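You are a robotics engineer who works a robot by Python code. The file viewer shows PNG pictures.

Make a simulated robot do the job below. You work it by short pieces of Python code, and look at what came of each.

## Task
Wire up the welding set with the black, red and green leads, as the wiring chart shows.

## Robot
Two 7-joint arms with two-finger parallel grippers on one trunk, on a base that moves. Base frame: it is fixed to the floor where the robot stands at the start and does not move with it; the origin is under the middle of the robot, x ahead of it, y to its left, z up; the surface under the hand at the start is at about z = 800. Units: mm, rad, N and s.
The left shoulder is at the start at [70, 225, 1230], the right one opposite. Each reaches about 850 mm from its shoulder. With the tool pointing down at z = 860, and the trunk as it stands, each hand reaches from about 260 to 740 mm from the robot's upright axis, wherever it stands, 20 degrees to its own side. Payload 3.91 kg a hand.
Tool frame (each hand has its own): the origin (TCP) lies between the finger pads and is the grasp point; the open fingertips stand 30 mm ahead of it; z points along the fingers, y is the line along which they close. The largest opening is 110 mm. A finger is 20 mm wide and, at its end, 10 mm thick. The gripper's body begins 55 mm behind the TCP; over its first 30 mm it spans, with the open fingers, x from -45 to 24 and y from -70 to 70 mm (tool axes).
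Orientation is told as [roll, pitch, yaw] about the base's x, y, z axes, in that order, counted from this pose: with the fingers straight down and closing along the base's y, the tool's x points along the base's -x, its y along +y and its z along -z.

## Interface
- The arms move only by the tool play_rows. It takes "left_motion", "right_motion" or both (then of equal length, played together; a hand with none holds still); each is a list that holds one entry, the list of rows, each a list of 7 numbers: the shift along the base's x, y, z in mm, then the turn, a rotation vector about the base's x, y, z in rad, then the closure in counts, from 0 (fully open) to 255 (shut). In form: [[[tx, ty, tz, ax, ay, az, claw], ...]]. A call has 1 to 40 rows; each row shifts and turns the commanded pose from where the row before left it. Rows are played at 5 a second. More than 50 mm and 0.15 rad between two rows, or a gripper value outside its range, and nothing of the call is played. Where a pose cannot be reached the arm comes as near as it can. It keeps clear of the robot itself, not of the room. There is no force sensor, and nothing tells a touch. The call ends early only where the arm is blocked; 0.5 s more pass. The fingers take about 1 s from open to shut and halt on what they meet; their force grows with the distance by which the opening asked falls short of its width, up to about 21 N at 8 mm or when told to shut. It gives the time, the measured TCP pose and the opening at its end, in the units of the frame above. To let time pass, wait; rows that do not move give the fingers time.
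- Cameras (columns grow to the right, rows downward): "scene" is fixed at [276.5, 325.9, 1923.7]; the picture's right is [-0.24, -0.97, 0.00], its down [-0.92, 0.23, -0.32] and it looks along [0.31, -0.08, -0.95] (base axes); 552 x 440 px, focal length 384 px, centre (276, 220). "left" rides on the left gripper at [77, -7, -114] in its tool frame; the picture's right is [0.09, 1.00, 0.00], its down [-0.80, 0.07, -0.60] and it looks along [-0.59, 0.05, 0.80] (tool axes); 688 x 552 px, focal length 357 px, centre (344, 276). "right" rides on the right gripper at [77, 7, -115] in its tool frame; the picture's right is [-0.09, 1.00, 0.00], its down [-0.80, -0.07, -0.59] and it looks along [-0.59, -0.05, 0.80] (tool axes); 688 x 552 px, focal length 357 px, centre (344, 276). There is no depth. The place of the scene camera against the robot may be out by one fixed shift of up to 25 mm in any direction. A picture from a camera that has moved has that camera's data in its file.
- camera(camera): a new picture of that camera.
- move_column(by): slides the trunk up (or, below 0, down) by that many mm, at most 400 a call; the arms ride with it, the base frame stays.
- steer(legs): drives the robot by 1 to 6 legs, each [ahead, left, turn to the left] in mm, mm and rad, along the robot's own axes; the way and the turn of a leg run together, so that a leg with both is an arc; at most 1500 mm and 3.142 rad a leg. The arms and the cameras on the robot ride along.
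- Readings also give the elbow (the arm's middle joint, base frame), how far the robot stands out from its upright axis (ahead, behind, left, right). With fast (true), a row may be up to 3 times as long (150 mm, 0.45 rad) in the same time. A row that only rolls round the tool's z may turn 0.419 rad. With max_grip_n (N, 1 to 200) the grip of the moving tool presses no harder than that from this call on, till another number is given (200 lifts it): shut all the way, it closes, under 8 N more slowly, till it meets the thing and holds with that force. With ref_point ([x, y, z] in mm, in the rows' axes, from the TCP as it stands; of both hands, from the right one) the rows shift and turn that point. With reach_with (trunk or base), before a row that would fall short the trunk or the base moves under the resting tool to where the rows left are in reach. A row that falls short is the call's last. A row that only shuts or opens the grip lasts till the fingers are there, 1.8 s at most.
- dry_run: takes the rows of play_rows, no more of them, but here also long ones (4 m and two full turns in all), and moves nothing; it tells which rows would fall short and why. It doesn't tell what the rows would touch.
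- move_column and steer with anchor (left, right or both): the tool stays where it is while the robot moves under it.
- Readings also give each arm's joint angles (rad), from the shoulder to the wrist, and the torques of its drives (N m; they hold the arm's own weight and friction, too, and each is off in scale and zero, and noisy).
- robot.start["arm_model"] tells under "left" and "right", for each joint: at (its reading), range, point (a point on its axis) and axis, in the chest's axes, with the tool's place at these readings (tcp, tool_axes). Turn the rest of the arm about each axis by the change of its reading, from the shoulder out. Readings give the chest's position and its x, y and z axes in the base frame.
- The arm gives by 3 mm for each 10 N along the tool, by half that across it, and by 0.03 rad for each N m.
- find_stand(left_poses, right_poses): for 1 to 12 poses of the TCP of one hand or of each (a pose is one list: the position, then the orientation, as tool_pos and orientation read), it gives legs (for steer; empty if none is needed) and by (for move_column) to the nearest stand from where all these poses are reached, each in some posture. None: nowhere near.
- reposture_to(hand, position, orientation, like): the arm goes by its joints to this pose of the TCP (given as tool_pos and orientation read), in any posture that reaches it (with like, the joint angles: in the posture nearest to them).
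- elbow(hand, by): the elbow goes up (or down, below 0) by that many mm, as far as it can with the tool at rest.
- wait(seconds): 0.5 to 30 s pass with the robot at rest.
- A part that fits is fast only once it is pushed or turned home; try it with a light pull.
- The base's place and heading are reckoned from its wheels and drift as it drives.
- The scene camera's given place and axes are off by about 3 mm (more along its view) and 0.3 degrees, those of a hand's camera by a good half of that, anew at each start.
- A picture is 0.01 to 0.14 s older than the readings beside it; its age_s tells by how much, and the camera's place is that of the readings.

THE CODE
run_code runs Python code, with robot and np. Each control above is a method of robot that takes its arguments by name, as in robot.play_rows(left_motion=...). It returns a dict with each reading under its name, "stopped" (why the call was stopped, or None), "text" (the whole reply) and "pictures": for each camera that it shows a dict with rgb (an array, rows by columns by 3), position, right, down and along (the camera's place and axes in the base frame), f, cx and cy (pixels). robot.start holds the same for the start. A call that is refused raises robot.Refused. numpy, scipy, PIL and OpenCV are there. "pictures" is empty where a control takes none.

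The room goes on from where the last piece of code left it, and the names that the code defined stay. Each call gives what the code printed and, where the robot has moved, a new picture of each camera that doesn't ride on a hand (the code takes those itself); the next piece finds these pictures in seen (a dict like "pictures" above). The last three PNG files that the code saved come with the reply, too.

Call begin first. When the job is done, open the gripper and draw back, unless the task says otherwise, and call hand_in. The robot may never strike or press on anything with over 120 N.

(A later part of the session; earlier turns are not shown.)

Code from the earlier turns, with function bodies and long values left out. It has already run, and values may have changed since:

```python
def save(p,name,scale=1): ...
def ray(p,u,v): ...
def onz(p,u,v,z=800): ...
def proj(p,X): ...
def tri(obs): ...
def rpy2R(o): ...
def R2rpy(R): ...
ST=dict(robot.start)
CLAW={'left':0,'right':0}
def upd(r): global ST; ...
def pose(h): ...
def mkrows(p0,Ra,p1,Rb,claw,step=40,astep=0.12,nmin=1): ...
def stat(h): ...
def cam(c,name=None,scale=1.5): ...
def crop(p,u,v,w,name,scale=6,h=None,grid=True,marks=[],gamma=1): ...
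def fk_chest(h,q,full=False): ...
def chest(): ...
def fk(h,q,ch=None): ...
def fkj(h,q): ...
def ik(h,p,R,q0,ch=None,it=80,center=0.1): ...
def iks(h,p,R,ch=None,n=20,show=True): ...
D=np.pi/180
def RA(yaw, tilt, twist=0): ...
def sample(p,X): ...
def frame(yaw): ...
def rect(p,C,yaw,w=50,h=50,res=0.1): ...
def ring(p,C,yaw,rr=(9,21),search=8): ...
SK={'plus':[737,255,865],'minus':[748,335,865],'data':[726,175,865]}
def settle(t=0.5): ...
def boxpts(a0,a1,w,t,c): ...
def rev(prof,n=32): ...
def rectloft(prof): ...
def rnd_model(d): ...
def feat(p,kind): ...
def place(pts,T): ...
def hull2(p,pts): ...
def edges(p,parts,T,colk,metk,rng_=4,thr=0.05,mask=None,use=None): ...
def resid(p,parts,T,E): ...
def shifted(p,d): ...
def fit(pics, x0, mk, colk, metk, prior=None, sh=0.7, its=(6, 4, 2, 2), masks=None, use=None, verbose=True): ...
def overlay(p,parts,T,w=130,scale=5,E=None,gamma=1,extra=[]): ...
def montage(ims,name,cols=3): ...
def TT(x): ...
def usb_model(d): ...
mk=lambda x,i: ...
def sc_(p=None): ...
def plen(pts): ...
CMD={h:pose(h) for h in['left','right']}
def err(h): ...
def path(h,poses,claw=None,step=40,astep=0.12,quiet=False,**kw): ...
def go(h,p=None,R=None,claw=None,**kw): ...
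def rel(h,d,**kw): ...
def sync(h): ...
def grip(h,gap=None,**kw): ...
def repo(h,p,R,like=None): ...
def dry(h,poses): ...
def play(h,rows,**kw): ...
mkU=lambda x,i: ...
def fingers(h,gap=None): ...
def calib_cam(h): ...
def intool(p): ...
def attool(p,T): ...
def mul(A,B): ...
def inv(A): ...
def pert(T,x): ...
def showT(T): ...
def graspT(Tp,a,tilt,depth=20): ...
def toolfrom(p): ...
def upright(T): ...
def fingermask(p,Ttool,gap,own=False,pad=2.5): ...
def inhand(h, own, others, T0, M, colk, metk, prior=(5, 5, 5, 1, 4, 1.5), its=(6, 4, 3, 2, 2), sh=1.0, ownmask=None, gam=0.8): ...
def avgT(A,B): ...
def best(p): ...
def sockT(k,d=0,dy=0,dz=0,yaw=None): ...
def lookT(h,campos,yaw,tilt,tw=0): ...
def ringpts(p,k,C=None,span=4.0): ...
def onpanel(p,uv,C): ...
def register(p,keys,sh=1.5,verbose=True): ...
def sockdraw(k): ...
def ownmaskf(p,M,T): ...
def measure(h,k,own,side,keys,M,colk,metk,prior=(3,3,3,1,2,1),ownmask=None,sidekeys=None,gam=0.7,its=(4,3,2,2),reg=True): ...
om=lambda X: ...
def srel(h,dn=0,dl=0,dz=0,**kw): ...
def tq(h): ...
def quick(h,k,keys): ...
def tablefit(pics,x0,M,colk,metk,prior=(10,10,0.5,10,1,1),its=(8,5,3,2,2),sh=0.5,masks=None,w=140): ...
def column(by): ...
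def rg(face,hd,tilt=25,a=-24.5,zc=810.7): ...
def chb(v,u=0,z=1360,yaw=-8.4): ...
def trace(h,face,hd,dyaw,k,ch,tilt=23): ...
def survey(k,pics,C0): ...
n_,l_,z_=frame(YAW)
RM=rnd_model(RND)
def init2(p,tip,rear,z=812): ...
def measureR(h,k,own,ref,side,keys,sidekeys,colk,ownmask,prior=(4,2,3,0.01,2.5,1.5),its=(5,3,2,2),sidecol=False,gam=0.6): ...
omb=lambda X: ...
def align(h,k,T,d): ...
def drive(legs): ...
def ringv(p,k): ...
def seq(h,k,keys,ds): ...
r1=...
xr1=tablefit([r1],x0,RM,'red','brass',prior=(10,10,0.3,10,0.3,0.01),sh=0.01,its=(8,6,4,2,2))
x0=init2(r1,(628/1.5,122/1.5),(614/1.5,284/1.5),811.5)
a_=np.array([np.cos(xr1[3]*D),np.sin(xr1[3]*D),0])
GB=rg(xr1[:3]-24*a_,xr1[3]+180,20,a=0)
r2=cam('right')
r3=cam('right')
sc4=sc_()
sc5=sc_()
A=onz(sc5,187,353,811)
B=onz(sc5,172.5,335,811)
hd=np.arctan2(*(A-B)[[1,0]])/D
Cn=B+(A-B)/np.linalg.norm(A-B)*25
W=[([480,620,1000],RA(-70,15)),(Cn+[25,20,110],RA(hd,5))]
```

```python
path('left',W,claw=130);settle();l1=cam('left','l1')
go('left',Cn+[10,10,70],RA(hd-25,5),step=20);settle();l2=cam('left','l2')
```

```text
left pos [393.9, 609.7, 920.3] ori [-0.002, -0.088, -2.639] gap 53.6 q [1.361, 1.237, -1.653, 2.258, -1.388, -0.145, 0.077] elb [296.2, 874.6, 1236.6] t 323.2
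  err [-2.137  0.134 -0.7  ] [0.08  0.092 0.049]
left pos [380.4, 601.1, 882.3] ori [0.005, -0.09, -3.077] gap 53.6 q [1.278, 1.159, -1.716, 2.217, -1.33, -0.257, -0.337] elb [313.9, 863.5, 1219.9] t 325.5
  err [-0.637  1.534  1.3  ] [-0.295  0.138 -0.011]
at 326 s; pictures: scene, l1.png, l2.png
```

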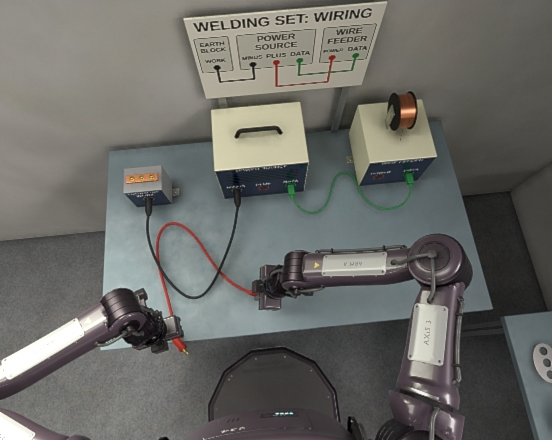

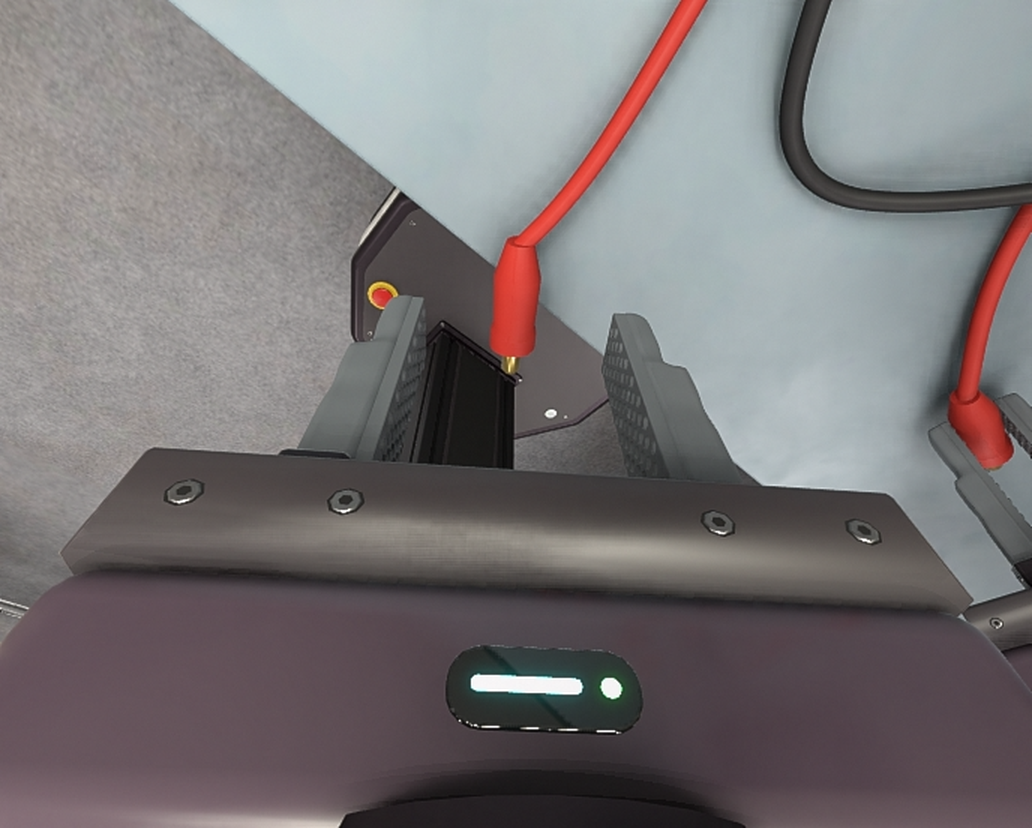

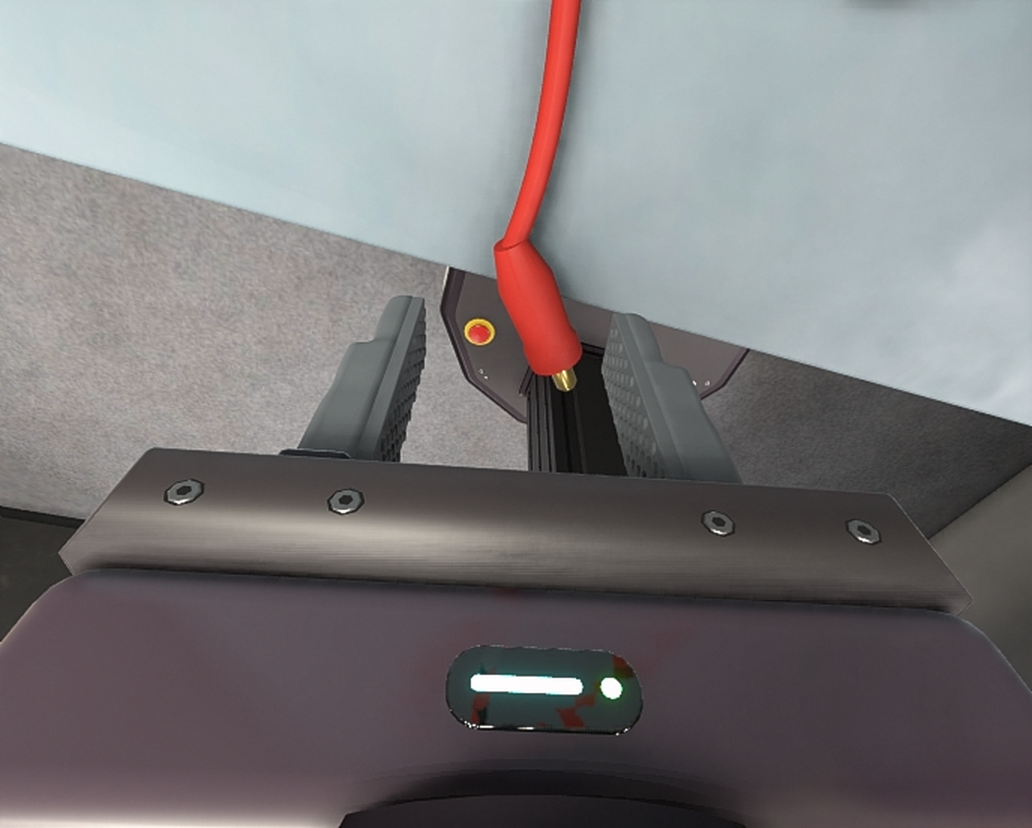

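```python
A,ra=tri([(l1,511/1.5,372/1.5),(l2,567/1.5,386/1.5)]);B,rb=tri([(l1,523/1.5,245/1.5),(l2,512/1.5,250/1.5)]);print(A,ra,B,rb,np.linalg.norm(A-B))
d=(A-B)/np.linalg.norm(A-B)
x0=init2(l2,(567/1.5,386/1.5),(512/1.5,250/1.5),811)
xr2=tablefit([l2,l1],x0,RM,'red','brass',prior=(10,10,5,10,10,0.01),sh=np.r_[[0.01]*3,[1]*3],its=(8,6,4,2,2))
print(toolfrom(l2)[0]-CMD['left'][0])
G=rg(xr2[:2],xr2[3],23);print(G[0])
dry('left',[(G[0]+[0,0,30],G[1]),G,(G[0]+[60,0,20],G[1]),([450,480,850],RA(-110,23)),([470,330,850],RA(-90,23)),([490,180,840],RA(-80,23))])
```

```text
[330.316 571.794 812.035] [array([-0. , -0.9]), array([0.5, 1. ])] [389.085 604.486 815.174] [array([-0.1,  0.8]), array([-0.2, -0.9])] 67.3236381793048
len 64.94215520311711
  pic 140 n 161 med|r| 0.26 shift [-0.  0. -0.]
  pic 139 n 136 med|r| 0.21 shift [ 0.912 -1.127  0.094]
[ 346.04   580.274  813.794 -150.683    3.118   -0.   ]
[0.315 2.192 1.053]
[375.849 597.014 833.522]
left hand would fall short: row 6 (row 6: the arm would meet the other arm; short by 108.0 mm and 0.122 rad; the last pose is in reach with the trunk moved by -300.0 mm; with reach_with the robot looks for a place from which the rows are in reach)
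at 326 s; pictures: scene, m.png
```

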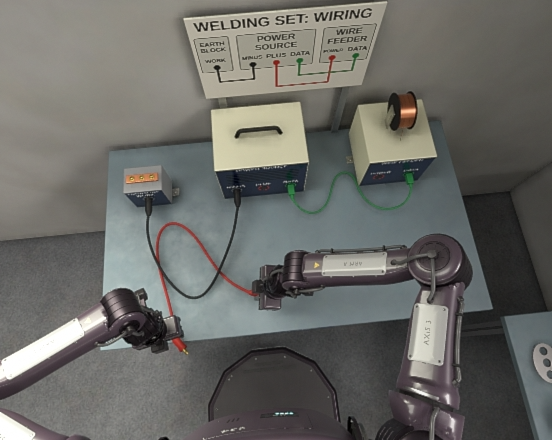

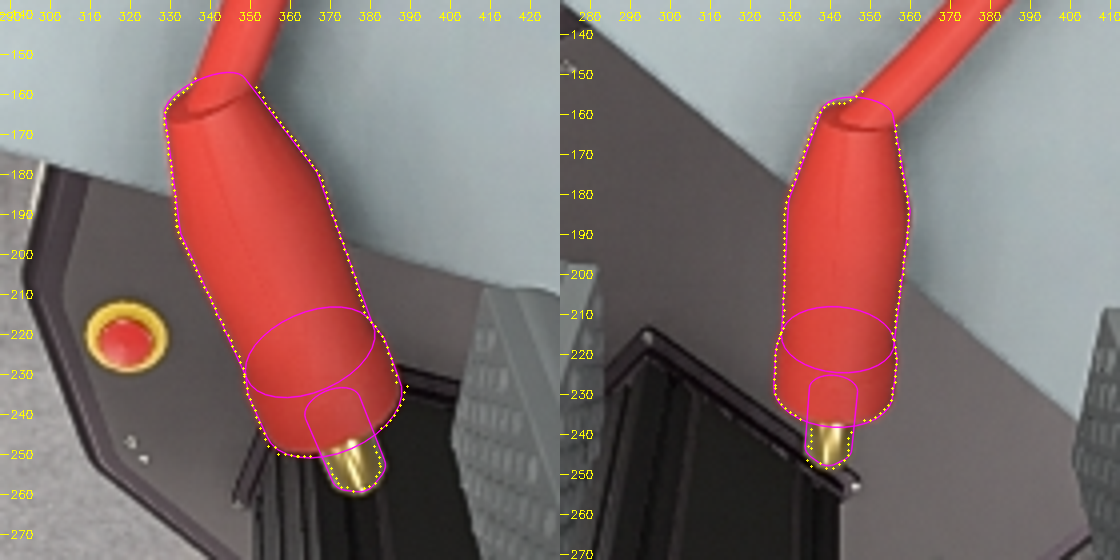

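```python
G=rg([344.7,578.5],xr2[3],23)
path('left',[(G[0]+[0,0,45],G[1]),(G[0]+[0,0,25],G[1])],step=15,claw=150);settle();l3=cam('left')
xr2b=tablefit([l3],np.r_[345,580,811.5,xr2[3],1,0],RM,'red','brass',prior=(10,10,0.3,10,1,0.01),sh=0.01,its=(6,4,2,2),w=200)
off=toolfrom(l3)[0]-CMD['left'][0];print(off,err('left')[0])
```

```text
left pos [375.3, 595.9, 859.2] ori [0.003, -0.405, -2.631] gap 45.7 q [1.243, 1.162, -1.733, 2.014, -1.239, 0.087, -0.11] elb [311.7, 867.7, 1212.8] t 327.8
  err [0.791 0.661 0.678] [-0.238  0.101  0.006]
  pic 141 n 151 med|r| 0.54 shift [ 0. -0. -0.]
[ 344.225  580.831  811.843 -150.993    1.447   -0.   ]
[-0.557  1.809  1.519] [0.491 0.861 0.678]
at 328 s; pictures: scene, m.png
```

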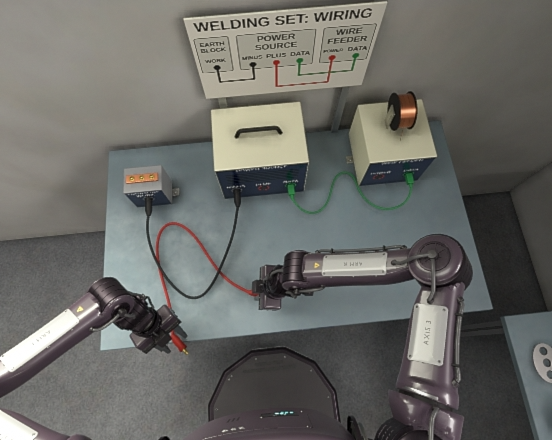

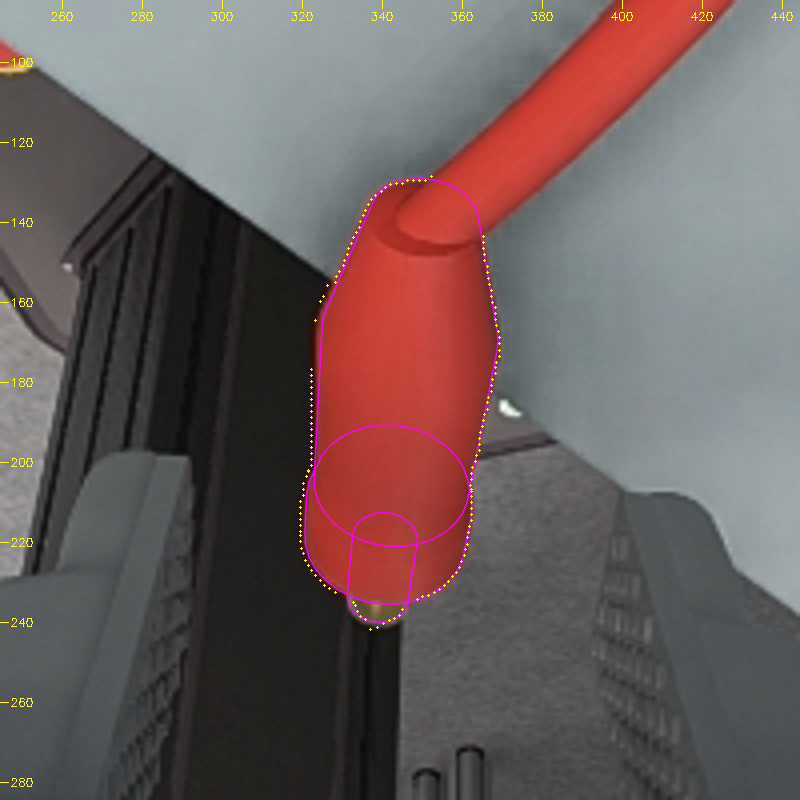

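```python
G=rg(xr2b[:2]-off[:2],xr2b[3],23,a=-25);print(G[0])
go('left',*G,step=8);settle();l4=cam('left')
grip('left',None)
rel('left',[15,0,12],step=8);settle();l5=cam('left')
T0=inv(graspT((np.zeros(3),np.eye(3)),-25,23,25))
THL=inhand('left',l5,[],T0,RM,'red','brass',prior=(2,1,1,0.01,1,1.5),gam=0.8)
```

```text
[375.118 595.842 833.522]
left pos [374.8, 597.8, 833.8] ori [0.001, -0.405, -2.631] gap 45.7 q [1.194, 1.133, -1.754, 1.953, -1.189, 0.059, -0.15] elb [317.2, 860.4, 1201.3] t 329.4
  err [-0.318  1.958  0.278] [-0.146  0.153  0.27 ]
left gap 20.3
left pos [389.9, 596.6, 845.2] ori [0.001, -0.407, -2.641] gap 20.3 q [1.223, 1.117, -1.733, 1.929, -1.23, 0.096, -0.157] elb [318.8, 858.6, 1209.4] t 332.6
  err [-0.218  0.758 -0.322] [-0.2    0.254 -0.303]
  pic 143 n 153 med|r| 0.36 shift [-0.  0.  0.]
[-0.783 -0.082  0.315 -0.     1.423 -0.377]
in tool [-22.415  -0.082  34.172] axis [-0.91  -0.007  0.413] tilt 24.4 w [-0.006  1.     0.003]
at 333 s; pictures: scene, m.png
```

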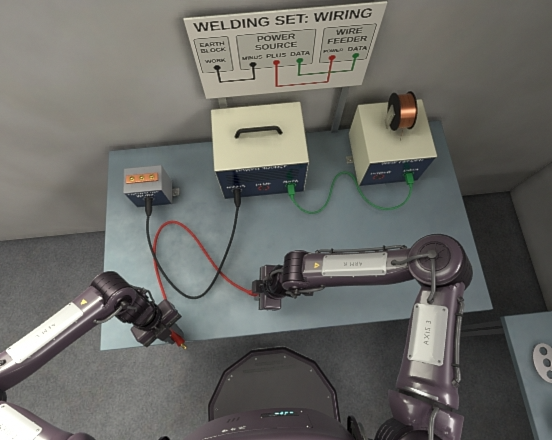

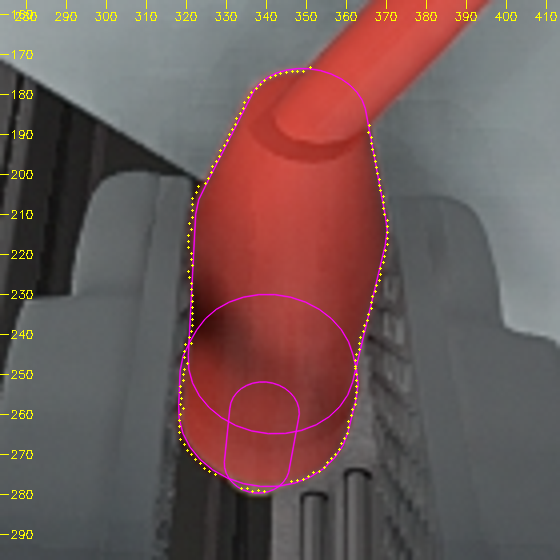

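```python
def both(WL,WR,step=20,astep=0.08):
    rl=[];rr=[];pl,Rl=CMD['left'];pr,Rr=CMD['right']
    for (a,A),(b,B) in zip(WL,WR):
        n=max(len(mkrows(pl,Rl,a,A,0,step,astep)),len(mkrows(pr,Rr,b,B,0,step,astep)))
        rl+=mkrows(pl,Rl,a,A,CLAW['left'],1e9,1e9,n);rr+=mkrows(pr,Rr,b,B,CLAW['right'],1e9,1e9,n)
        pl,Rl,pr,Rr=np.array(a,float),A,np.array(b,float),B
    print(len(rl));t=robot.dry_run(left_motion=[rl],right_motion=[rr])['text'];print(t)
    if 'every row' not in t: return False
    upd(robot.play_rows(left_motion=[rl],right_motion=[rr]));CMD['left']=(pl,Rl);CMD['right']=(pr,Rr);settle()
    print(ST['stopped'],err('left'),err('right'));return True
both([([395,500,848],RA(-130,23)),([410,400,848],RA(-112,23))],[([480,240,842],RA(85,20)),([530,130,842],RA(92,20))])
sc4=sc_();crop(sc4,260,260,260,'c',4,h=180)
```

```text
13
every row is in reach
None (array([-0.5,  0.3, -0.4]), array([ 0.135,  0.116, -0.08 ])) (array([-0.4,  0.4, -2.1]), array([0.05 , 0.11 , 0.228]))
crop c origin 130 170 scale 4
at 337 s; pictures: scene, c.png
```

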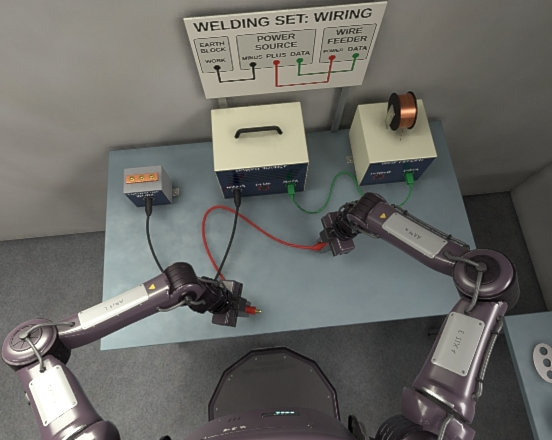

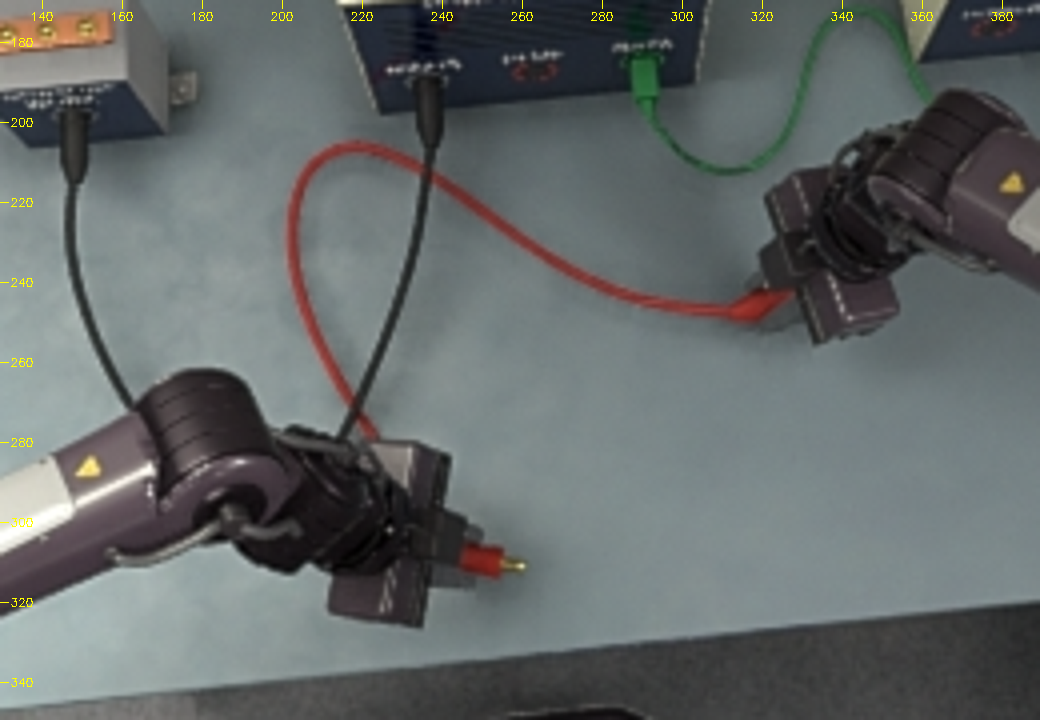

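```python
both([([420,300,848],RA(-105,23)),([425,200,848],RA(-98,23))],[([530,40,842],RA(92,20)),([525,-50,842],RA(92,20))])
sc4=sc_();crop(sc4,300,260,260,'c',4,h=180)
```

```text
12
every row is in reach
None (array([-2.2, -0.2, -0.4]), array([-0.011,  0.161,  0.072])) (array([ 2.2, -1.4, -0.8]), array([0.168, 0.006, 0.189]))
crop c origin 170 170 scale 4
at 341 s; pictures: scene, c.png
```

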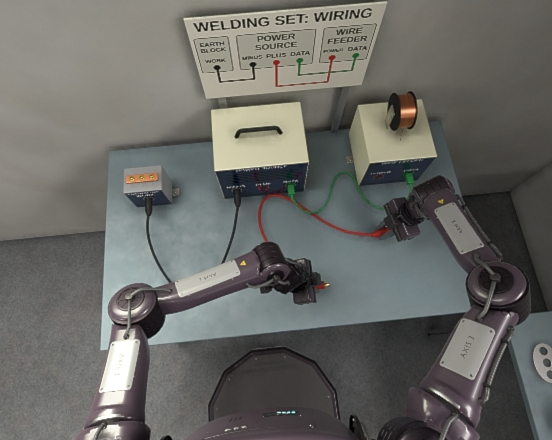

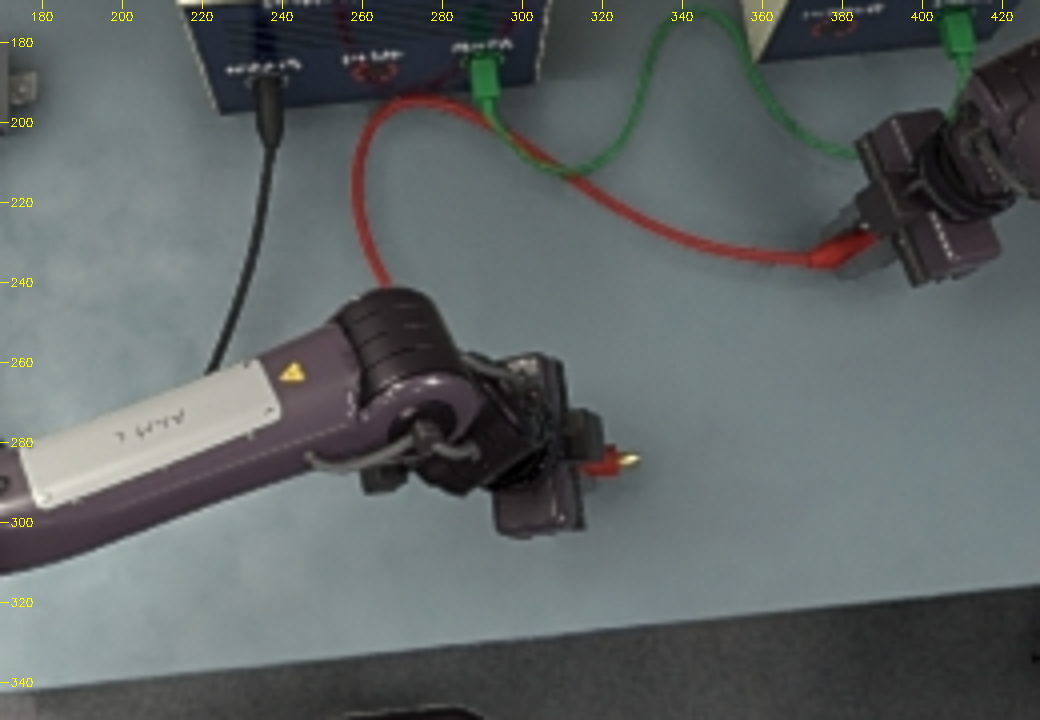

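```python
stat('left');stat('right')
for hd in(-85,-60):
    print(hd);iks('right',*rg([530,-60],hd,23),n=14)
print('plus');iks('right',*graspT(sockT('plus'),-25,23,25),n=14)
print(dry('right',[([545,-20,838],RA(115,20)),([560,10,838],RA(135,20))])['text'][:0])
```

```text
left pos [422.8, 199.8, 847.6] ori [-0.003, -0.402, -1.708] gap 20.3 q [1.105, 0.093, -1.567, 1.41, -1.042, -0.312, 1.138] elb [411.5, 591.7, 1125.2] t 341.1
right pos [527.2, -51.4, 841.2] ori [0.0, -0.352, 1.609] gap 20.2 q [1.511, 0.794, -2.175, 0.967, -0.946, 0.66, 0.122] elb [272.2, -56.5, 1236.4] t 341.1
-85
  q [ 0.28  0.36 -0.12  1.45 -0.39 -1.63  1.77] margin 0.38 elbow [165.  54. 994.]
  q [ 0.3   0.37 -0.33  1.43  0.57 -1.63  1.01] margin 0.38 elbow [170.  55. 995.]
  q [ 1.51  0.65 -2.11  1.29 -1.18 -0.26 -2.67] margin 0.29 elbow [ 305.  -33. 1233.]
-60
  q [ 0.19  0.42 -0.01  1.55 -0.87 -1.44  1.76] margin 0.57 elbow [137.  39. 994.]
  q [ 0.19  0.2  -0.14  1.53  0.96 -1.42  0.07] margin 0.51 elbow [150. 102. 974.]
  q [ 0.94  0.92 -1.25  1.47 -1.22 -0.73  2.86] margin 0.14 elbow [ 212.  -79. 1149.]
  q [ 0.42 -0.29  0.4   1.45  1.29 -0.92 -0.78] margin 0.11 elbow [ 229.  229. 1004.]
  q [ 1.75 -0.36  2.53  1.61  0.29  0.   -1.92] margin 0.04 elbow [ 377.  223. 1296.]
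plus
  q [ 1.04  0.1  -0.96  0.84 -1.02 -0.9   1.73] margin 0.45 elbow [ 344.  120. 1118.]
  q [ 0.72 -0.03 -0.48  1.03 -0.44 -1.29  0.89] margin 0.37 elbow [ 294.  158. 1045.]
  q [ 0.64 -0.24 -0.35  1.01  0.5  -1.28 -0.08] margin 0.17 elbow [ 279.  219. 1037.]
every row is in reach
at 341 s; pictures: scene
```

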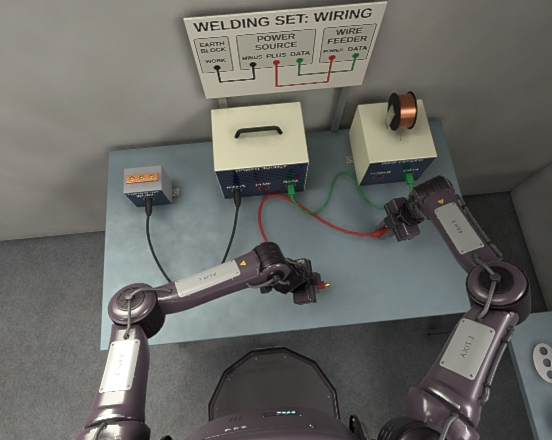

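```python
go('right',[520,-40,834.5],RA(97,20),step=5,astep=0.05);settle()
grip('right',36);settle(1);r4=cam('right')
rel('right',[0,0,45],step=10);settle(1);r5=cam('right','r5')
montage([crop(p,344,200,240,None,3,gamma=0.8) for p in(r4,r5)],'m2')
```

```text
right pos [521.3, -39.9, 833.8] ori [0.004, -0.354, 1.695] gap 20.2 q [1.506, 0.771, -2.199, 0.976, -0.942, 0.667, 0.065] elb [277.8, -52.5, 1233.1] t 342.0
  err [ 1.3  0.1 -0.7] [0.254 0.248 0.195]
right gap 36.5
right pos [519.6, -39.8, 877.8] ori [0.002, -0.347, 1.693] gap 36.5 q [1.621, 0.836, -2.185, 1.086, -1.038, 0.632, 0.059] elb [263.6, -67.0, 1260.8] t 346.2
  err [-0.4  0.2 -1.7] [-0.131  0.092  0.041]
crop None origin 224 80 scale 3
crop None origin 224 80 scale 3
at 347 s; pictures: scene, r5.png, m2.png
```

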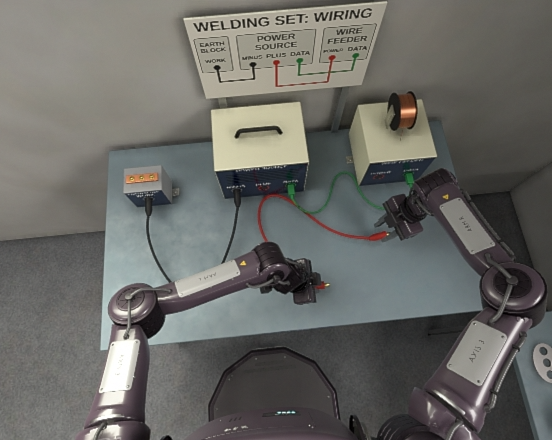

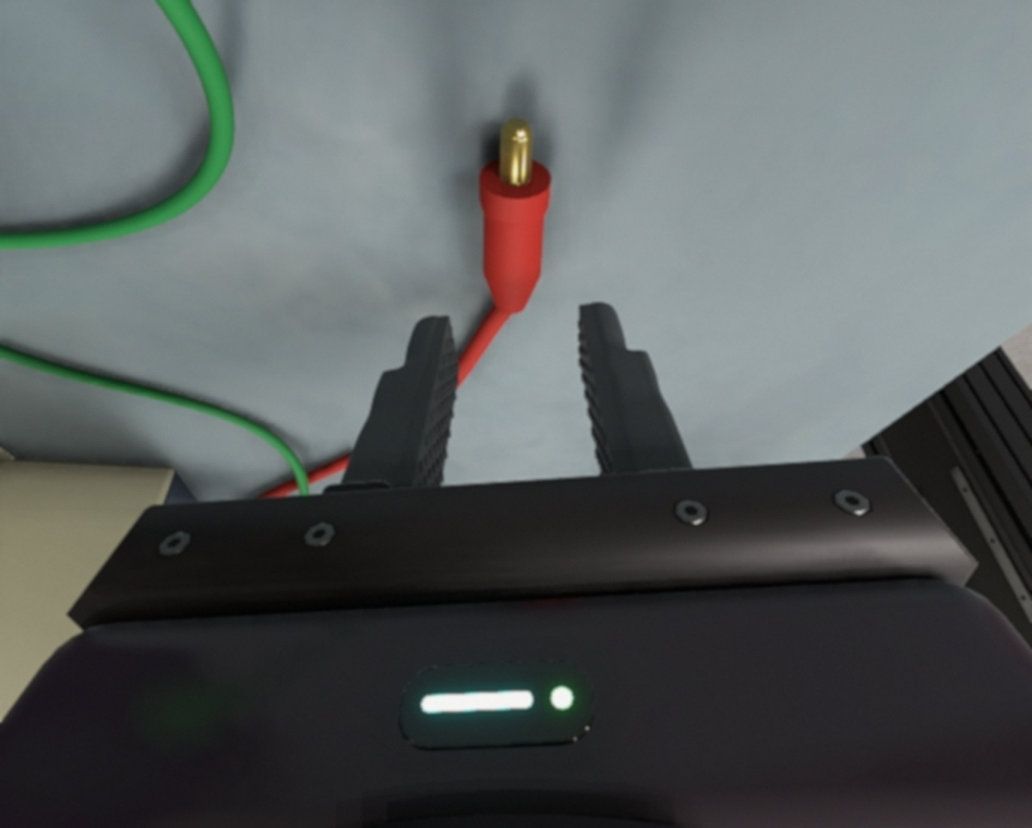

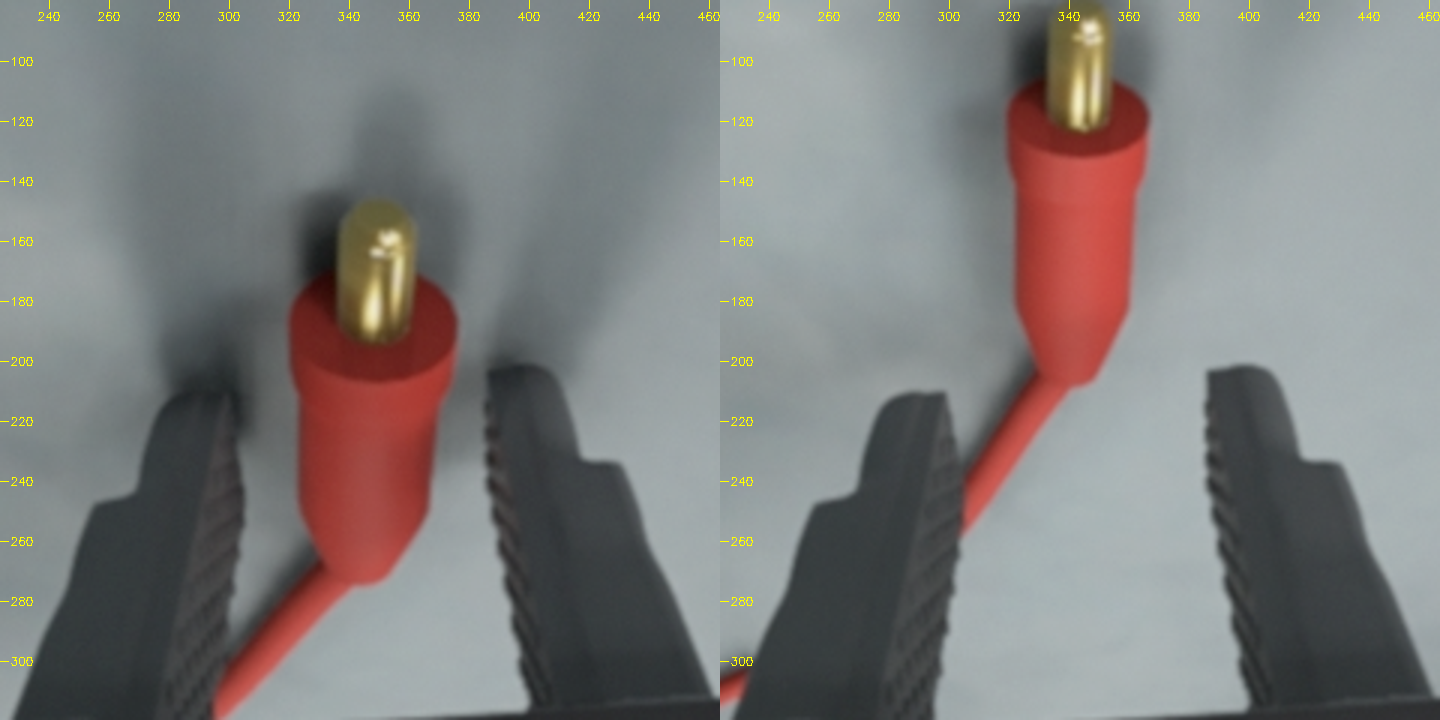

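```python
x0=init2(r5,(517/1.5,126/1.5),(511/1.5,304/1.5),811.3)
xr1=tablefit([r5,r4],x0,RM,'red','brass',prior=(10,10,0.5,10,0.5,0.01),sh=1,its=(8,6,4,2,2))
G=rg(xr1[:2],xr1[3],24,a=-25);print(G[0])
go('right',[470,-90,980],RA(90,10))
print(ik('right',[480,-100,960],RA(xr1[3],24),[0.2,0.4,-0.1,1.7,-0.4,-1.8,1.77],center=0.03)[:3])
repo('right',[490,-110,950],RA(xr1[3]+15,24),[0.2,0.4,-0.1,1.7,-0.4,-1.7,1.6])
dry('right',[(G[0]+[0,0,60],G[1]),G])
```

```text
len 67.35027902975304
  pic 145 n 193 med|r| 0.30 shift [-0.493 -0.478  1.591]
  pic 144 n 196 med|r| 0.30 shift [0.498 0.47  0.569]
[520.699 -56.291 810.76  -89.605   0.072  -0.   ]
[520.457 -21.152 833.474]
right pos [470.0, -91.1, 977.9] ori [-0.002, -0.178, 1.57] gap 36.5 q [1.958, 1.124, -2.183, 1.414, -1.309, 0.375, 0.129] elb [182.1, -107.8, 1305.2] t 348.5
  err [-0.  -1.1 -2.1] [ 0.199 -0.113 -0.066]
(array([ 0.271,  0.336,  0.209,  1.735, -0.371, -1.921,  1.485]), np.float64(2.0562617534124082e-13), np.float64(0.08598609253585221))
right pos [490.0, -110.0, 949.3] ori [-0.004, -0.415, -1.304] gap 36.5 q [0.244, 0.3, 0.295, 1.731, -0.457, -1.792, 1.26] elb [154.2, 69.2, 990.2] t 353.1
every row is in reach
at 353 s; pictures: scene, m.png
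```

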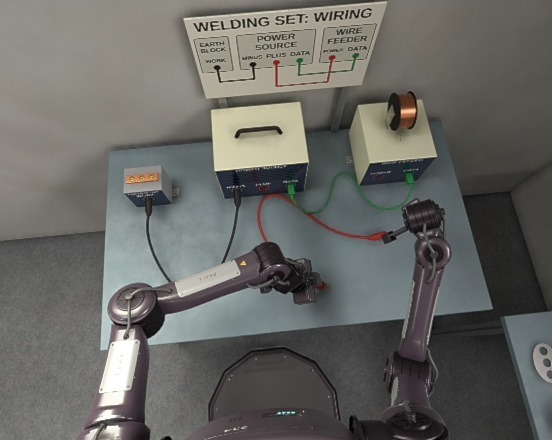

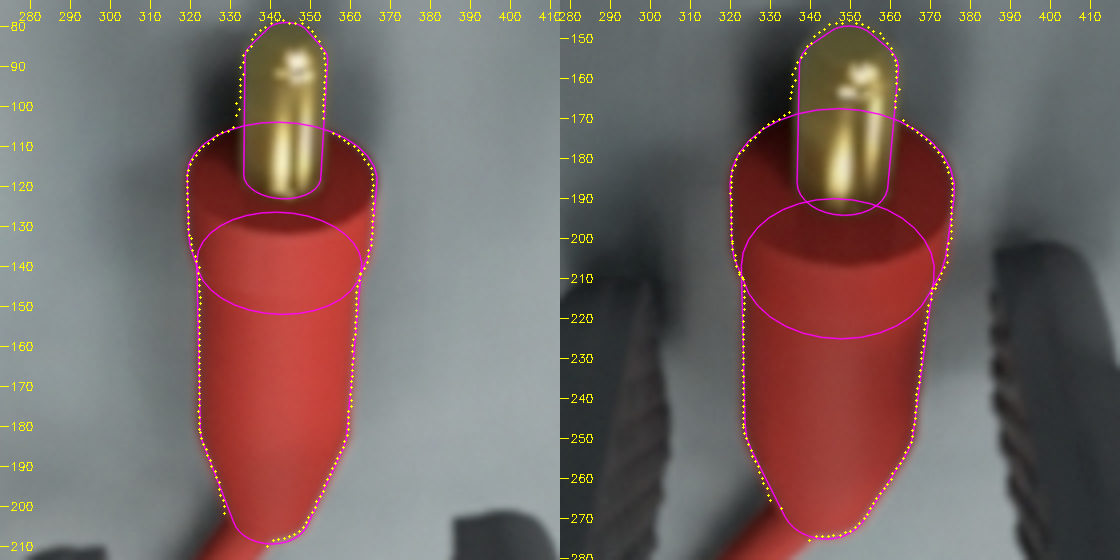

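```python
path('right',[(G[0]+[0,0,60],G[1]),(G[0]+[0,0,25],G[1])],claw=160,step=20);settle();r6=cam('right')
xr1b=tablefit([r6],xr1,RM,'red','brass',prior=(10,10,0.3,10,0.3,0.01),sh=0.01,its=(8,6,4,2,2),w=200)
off=toolfrom(r6)[0]-CMD['right'][0];print(off,err('right')[0])
G=rg(xr1b[:2]-off[:2],xr1b[3],24,a=-25);print(G[0])
if np.abs(xr1b[:2]-xr1[:2]).max()<6:
    go('right',*G,step=8);settle();r7=cam('right')
    grip('right',None)
    rel('right',[0,0,30],step=10);settle();r8=cam('right');l6=cam('left','l6')
    T0=inv(graspT((np.zeros(3),np.eye(3)),-25,24,24.9))
    TH=inhand('right',r8,[],T0,RM,'red','brass',prior=(2,1,1,0.01,1,1.5),gam=0.8)
```

```text
right pos [520.5, -21.5, 858.3] ori [-0.008, -0.42, -1.562] gap 41.3 q [0.267, 0.36, -0.138, 1.536, -0.236, -1.733, 1.705] elb [156.6, 58.8, 990.6] t 355.2
  err [ 0.043 -0.348 -0.174] [-0.068  0.418 -0.077]
  pic 146 n 159 med|r| 0.29 shift [0. 0. 0.]
[520.485 -59.464 810.75  -91.85    0.182   0.   ]
[ 1.169  0.54  -0.351] [ 0.043 -0.648 -0.074]
[520.45  -24.882 833.474]
right pos [519.9, -24.3, 833.7] ori [-0.003, -0.416, -1.6] gap 41.3 q [0.271, 0.368, -0.166, 1.466, -0.206, -1.677, 1.737] elb [159.6, 54.6, 991.9] t 356.9
  err [-0.55   0.582  0.226] [0.17  0.152 0.107]
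right gap 20.2
right pos [520.6, -25.5, 864.0] ori [-0.003, -0.417, -1.599] gap 20.2 q [0.276, 0.358, -0.127, 1.536, -0.209, -1.754, 1.702] elb [162.6, 60.6, 993.5] t 359.8
  err [ 0.15  -0.618  0.526] [0.112 0.154 0.164]
  pic 148 n 154 med|r| 0.33 shift [ 0.  0. -0.]
[ 1.031 -0.197  0.078  0.    -0.111 -0.047]
in tool [-23.812  -0.197  35.417] axis [-0.914 -0.001  0.405] tilt 23.9 w [-0.001  1.     0.   ]
at 360 s; pictures: scene, l6.png, m.png
```

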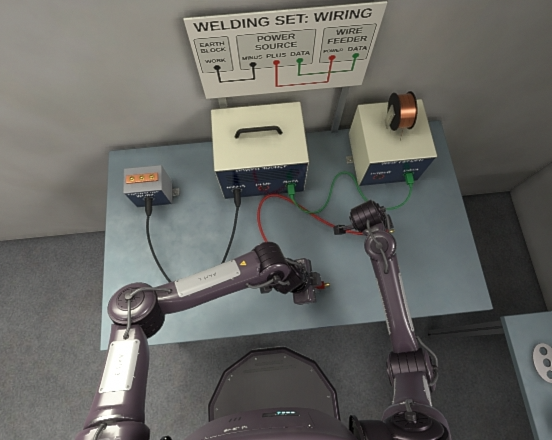

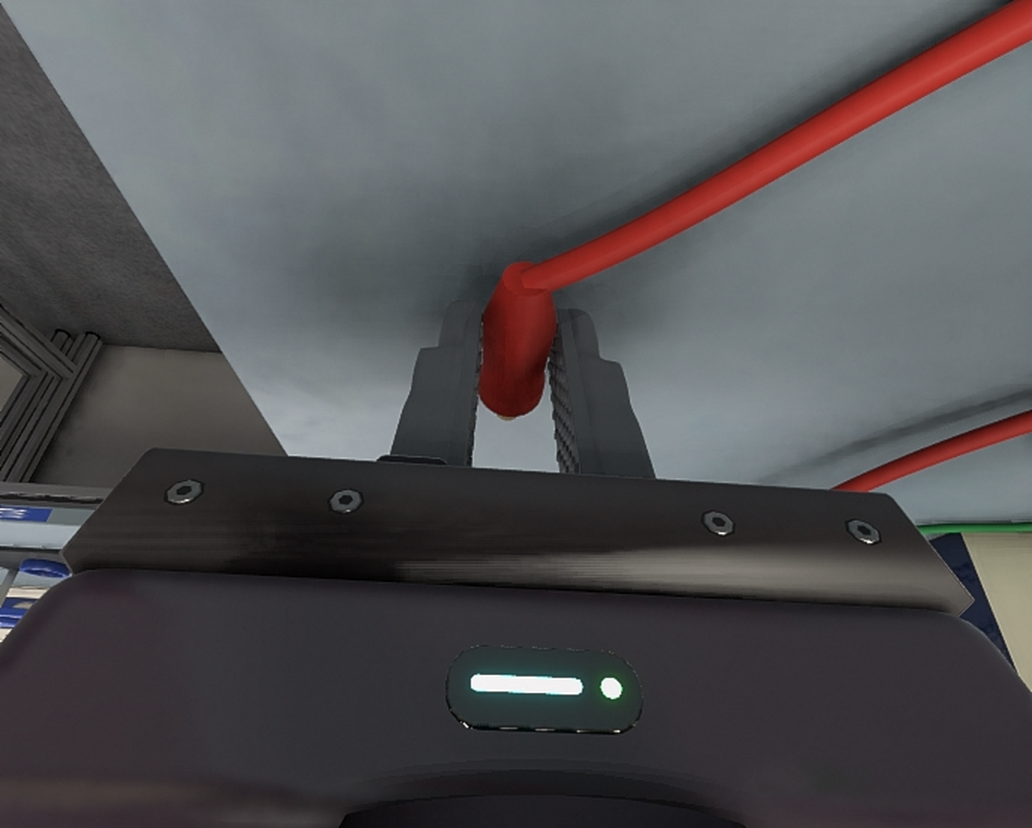

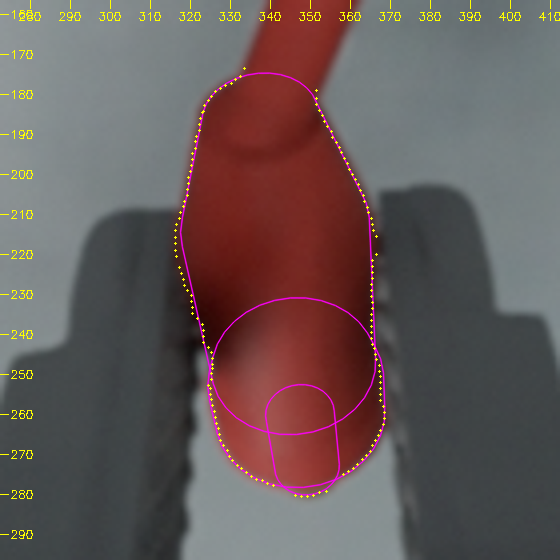

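```python
both([([395,320,855],RA(-105,23)),([375,430,860],RA(-112,23))],[([510,70,860],RA(-70,24)),([520,170,860],RA(-45,24))])
sc4=sc_();crop(sc4,260,260,260,'c',4,h=180)
```

```text
13
every row is in reach
None (array([-1.3,  0.9,  1.2]), array([0.009, 0.11 , 0.228])) (array([-0.7,  0.1, -0.1]), array([-0.042,  0.032,  0.114]))
crop c origin 130 170 scale 4
at 364 s; pictures: scene, c.png
```

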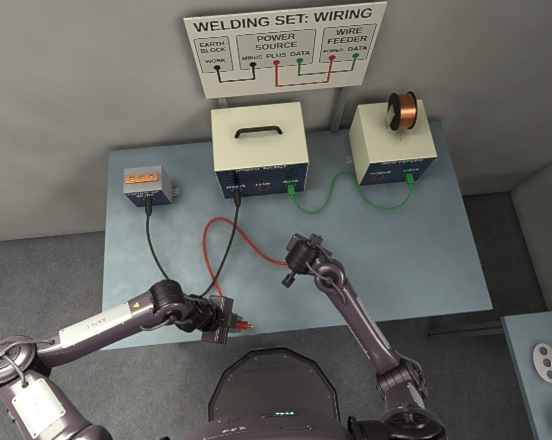

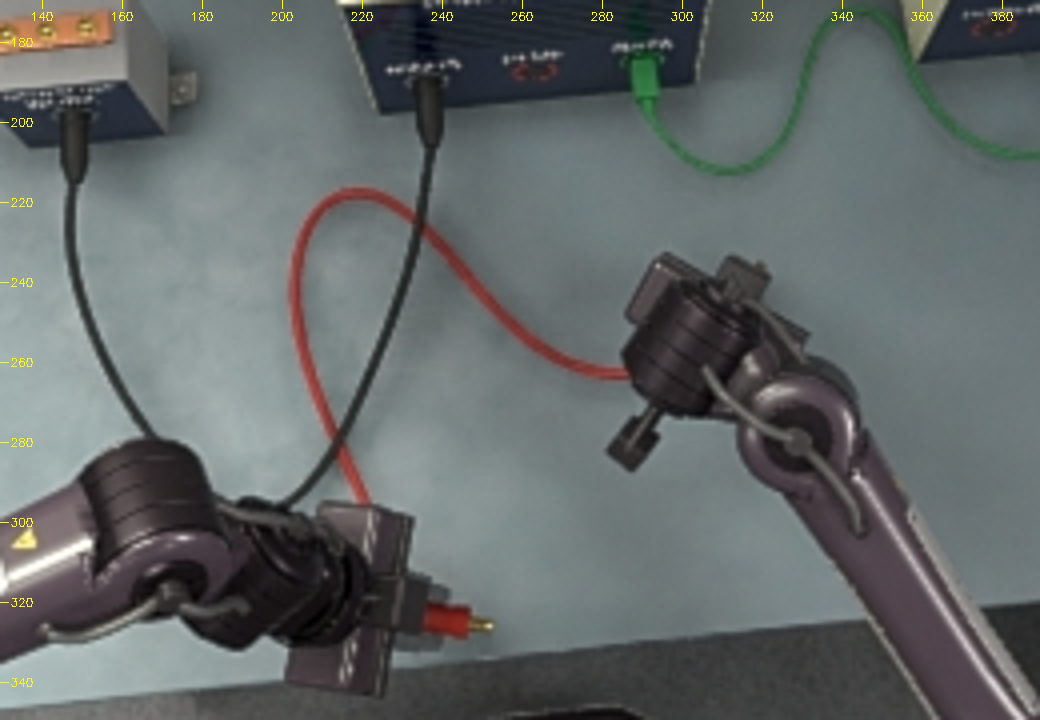

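```python
Tpre=mul(sockT('plus',56),inv(TH));print(Tpre[0])
W=[([580,240,885],RA(-20,24)),Tpre]
r=dry('right',W+[mul(sockT('plus',-10),inv(TH))])
if 'every row' in r['text']:
    path('right',W,step=20,astep=0.08);settle()
    r9=cam('right','r9')
```

```text
[643.171 279.164 883.04 ]
every row is in reach
right pos [642.9, 281.8, 881.6] ori [-0.002, -0.414, -0.14] gap 20.2 q [0.557, 0.056, -0.497, 1.328, -0.672, -1.386, 1.15] elb [252.4, 139.8, 1013.0] t 366.9
  err [-0.271  2.636 -1.44 ] [-0.08   0.182 -0.115]
at 368 s; pictures: scene, r9.png
```

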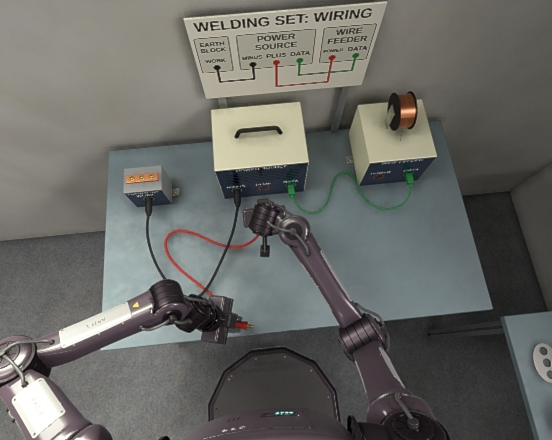

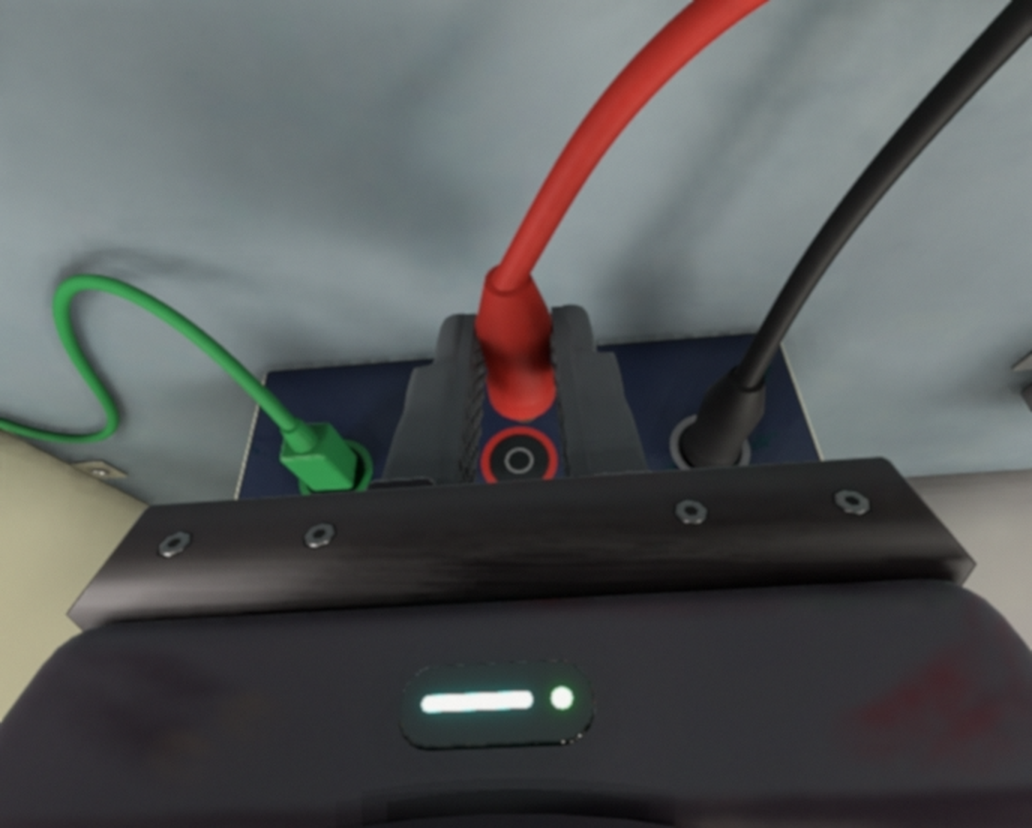

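```python
X=onpanel(r9,np.array([[519.5/1.5,460/1.5]]),SK['plus'])[0];print(X)
for k in('minus','plus','data','power','wdata'): SK[k]=SK[k]+X[0]*l_+X[1]*z_
keys=['minus','plus','data']
po=register(r9,keys,sh=5);d=po['position']-r9['position']
for k in('minus','plus','data','power','wdata'): SK[k]=SK[k]-d
print(SK['plus'])
def measureO(h,k,own,keys,colk='red',ownmask=None,sh=3):
    po=register(own,keys,sh=sh);Tt=toolfrom(po);T0=mul(Tt,TH)
    x,ps,Es=fit([po],np.zeros(6),lambda x,i:(RM,pert(T0,x)),colk,None,prior=np.array([0.3,1,0.3,0.01,1,1]),sh=0.01,its=(3,2,2),masks=[ownmask],verbose=False)
    T=pert(T0,x);print('  dx',x)
    for nm,TT_ in(('model',T0),('fit',T)):
        Q=mul(inv(sockT(k)),TT_);a=Q[1][:,0]
        print('  ',nm,'face',Q[0],'tip',Q[0]+a*16,'yaw %.1f pitch(down+) %.1f'%(a[1]/D,-a[2]/D))
    montage([overlay(po,RM,T,E=Es[0],w=340,scale=4,gamma=0.7,extra=sum([sockdraw(j) for j in keys],[]))[300:1100]],'m')
    return T,Tt
T,Tt=measureO('right','plus',r9,keys)
align('right','plus',T,24)
r10=cam('right');T,Tt=measureO('right','plus',r10,keys,ownmask=lambda X:X[:,1]<258)
```

```text
[-2.58   0.578]
  reg right [0.073 0.48  0.242] {'minus': 36, 'plus': 27, 'data': 24} med 0.06
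[733.934 263.144 860.637]
  reg right [-0.007  0.    -0.007] {'minus': 37, 'plus': 28, 'data': 24} med 0.06
  dx [-0.038 -0.229  0.262 -0.    -0.266 -0.596]
   model face [-54.567   5.179  -0.321] tip [-38.567   5.145  -0.392] yaw -0.1 pitch(down+) 0.3
   fit face [-54.604   4.95   -0.06 ] tip [-38.606   4.75   -0.056] yaw -0.7 pitch(down+) -0.0
  reg right [ 0.026 -0.656  0.085] {'minus': 64, 'plus': 32, 'data': 55} med 0.05
  dx [-0.158  0.021 -0.04  -0.    -0.033 -0.266]
   model face [-23.899   0.684  -0.854] tip [-7.9    0.874 -0.938] yaw 0.7 pitch(down+) 0.3
   fit face [-24.057   0.704  -0.894] tip [-8.057  0.819 -0.969] yaw 0.4 pitch(down+) 0.3
at 370 s; pictures: scene, m.png
```

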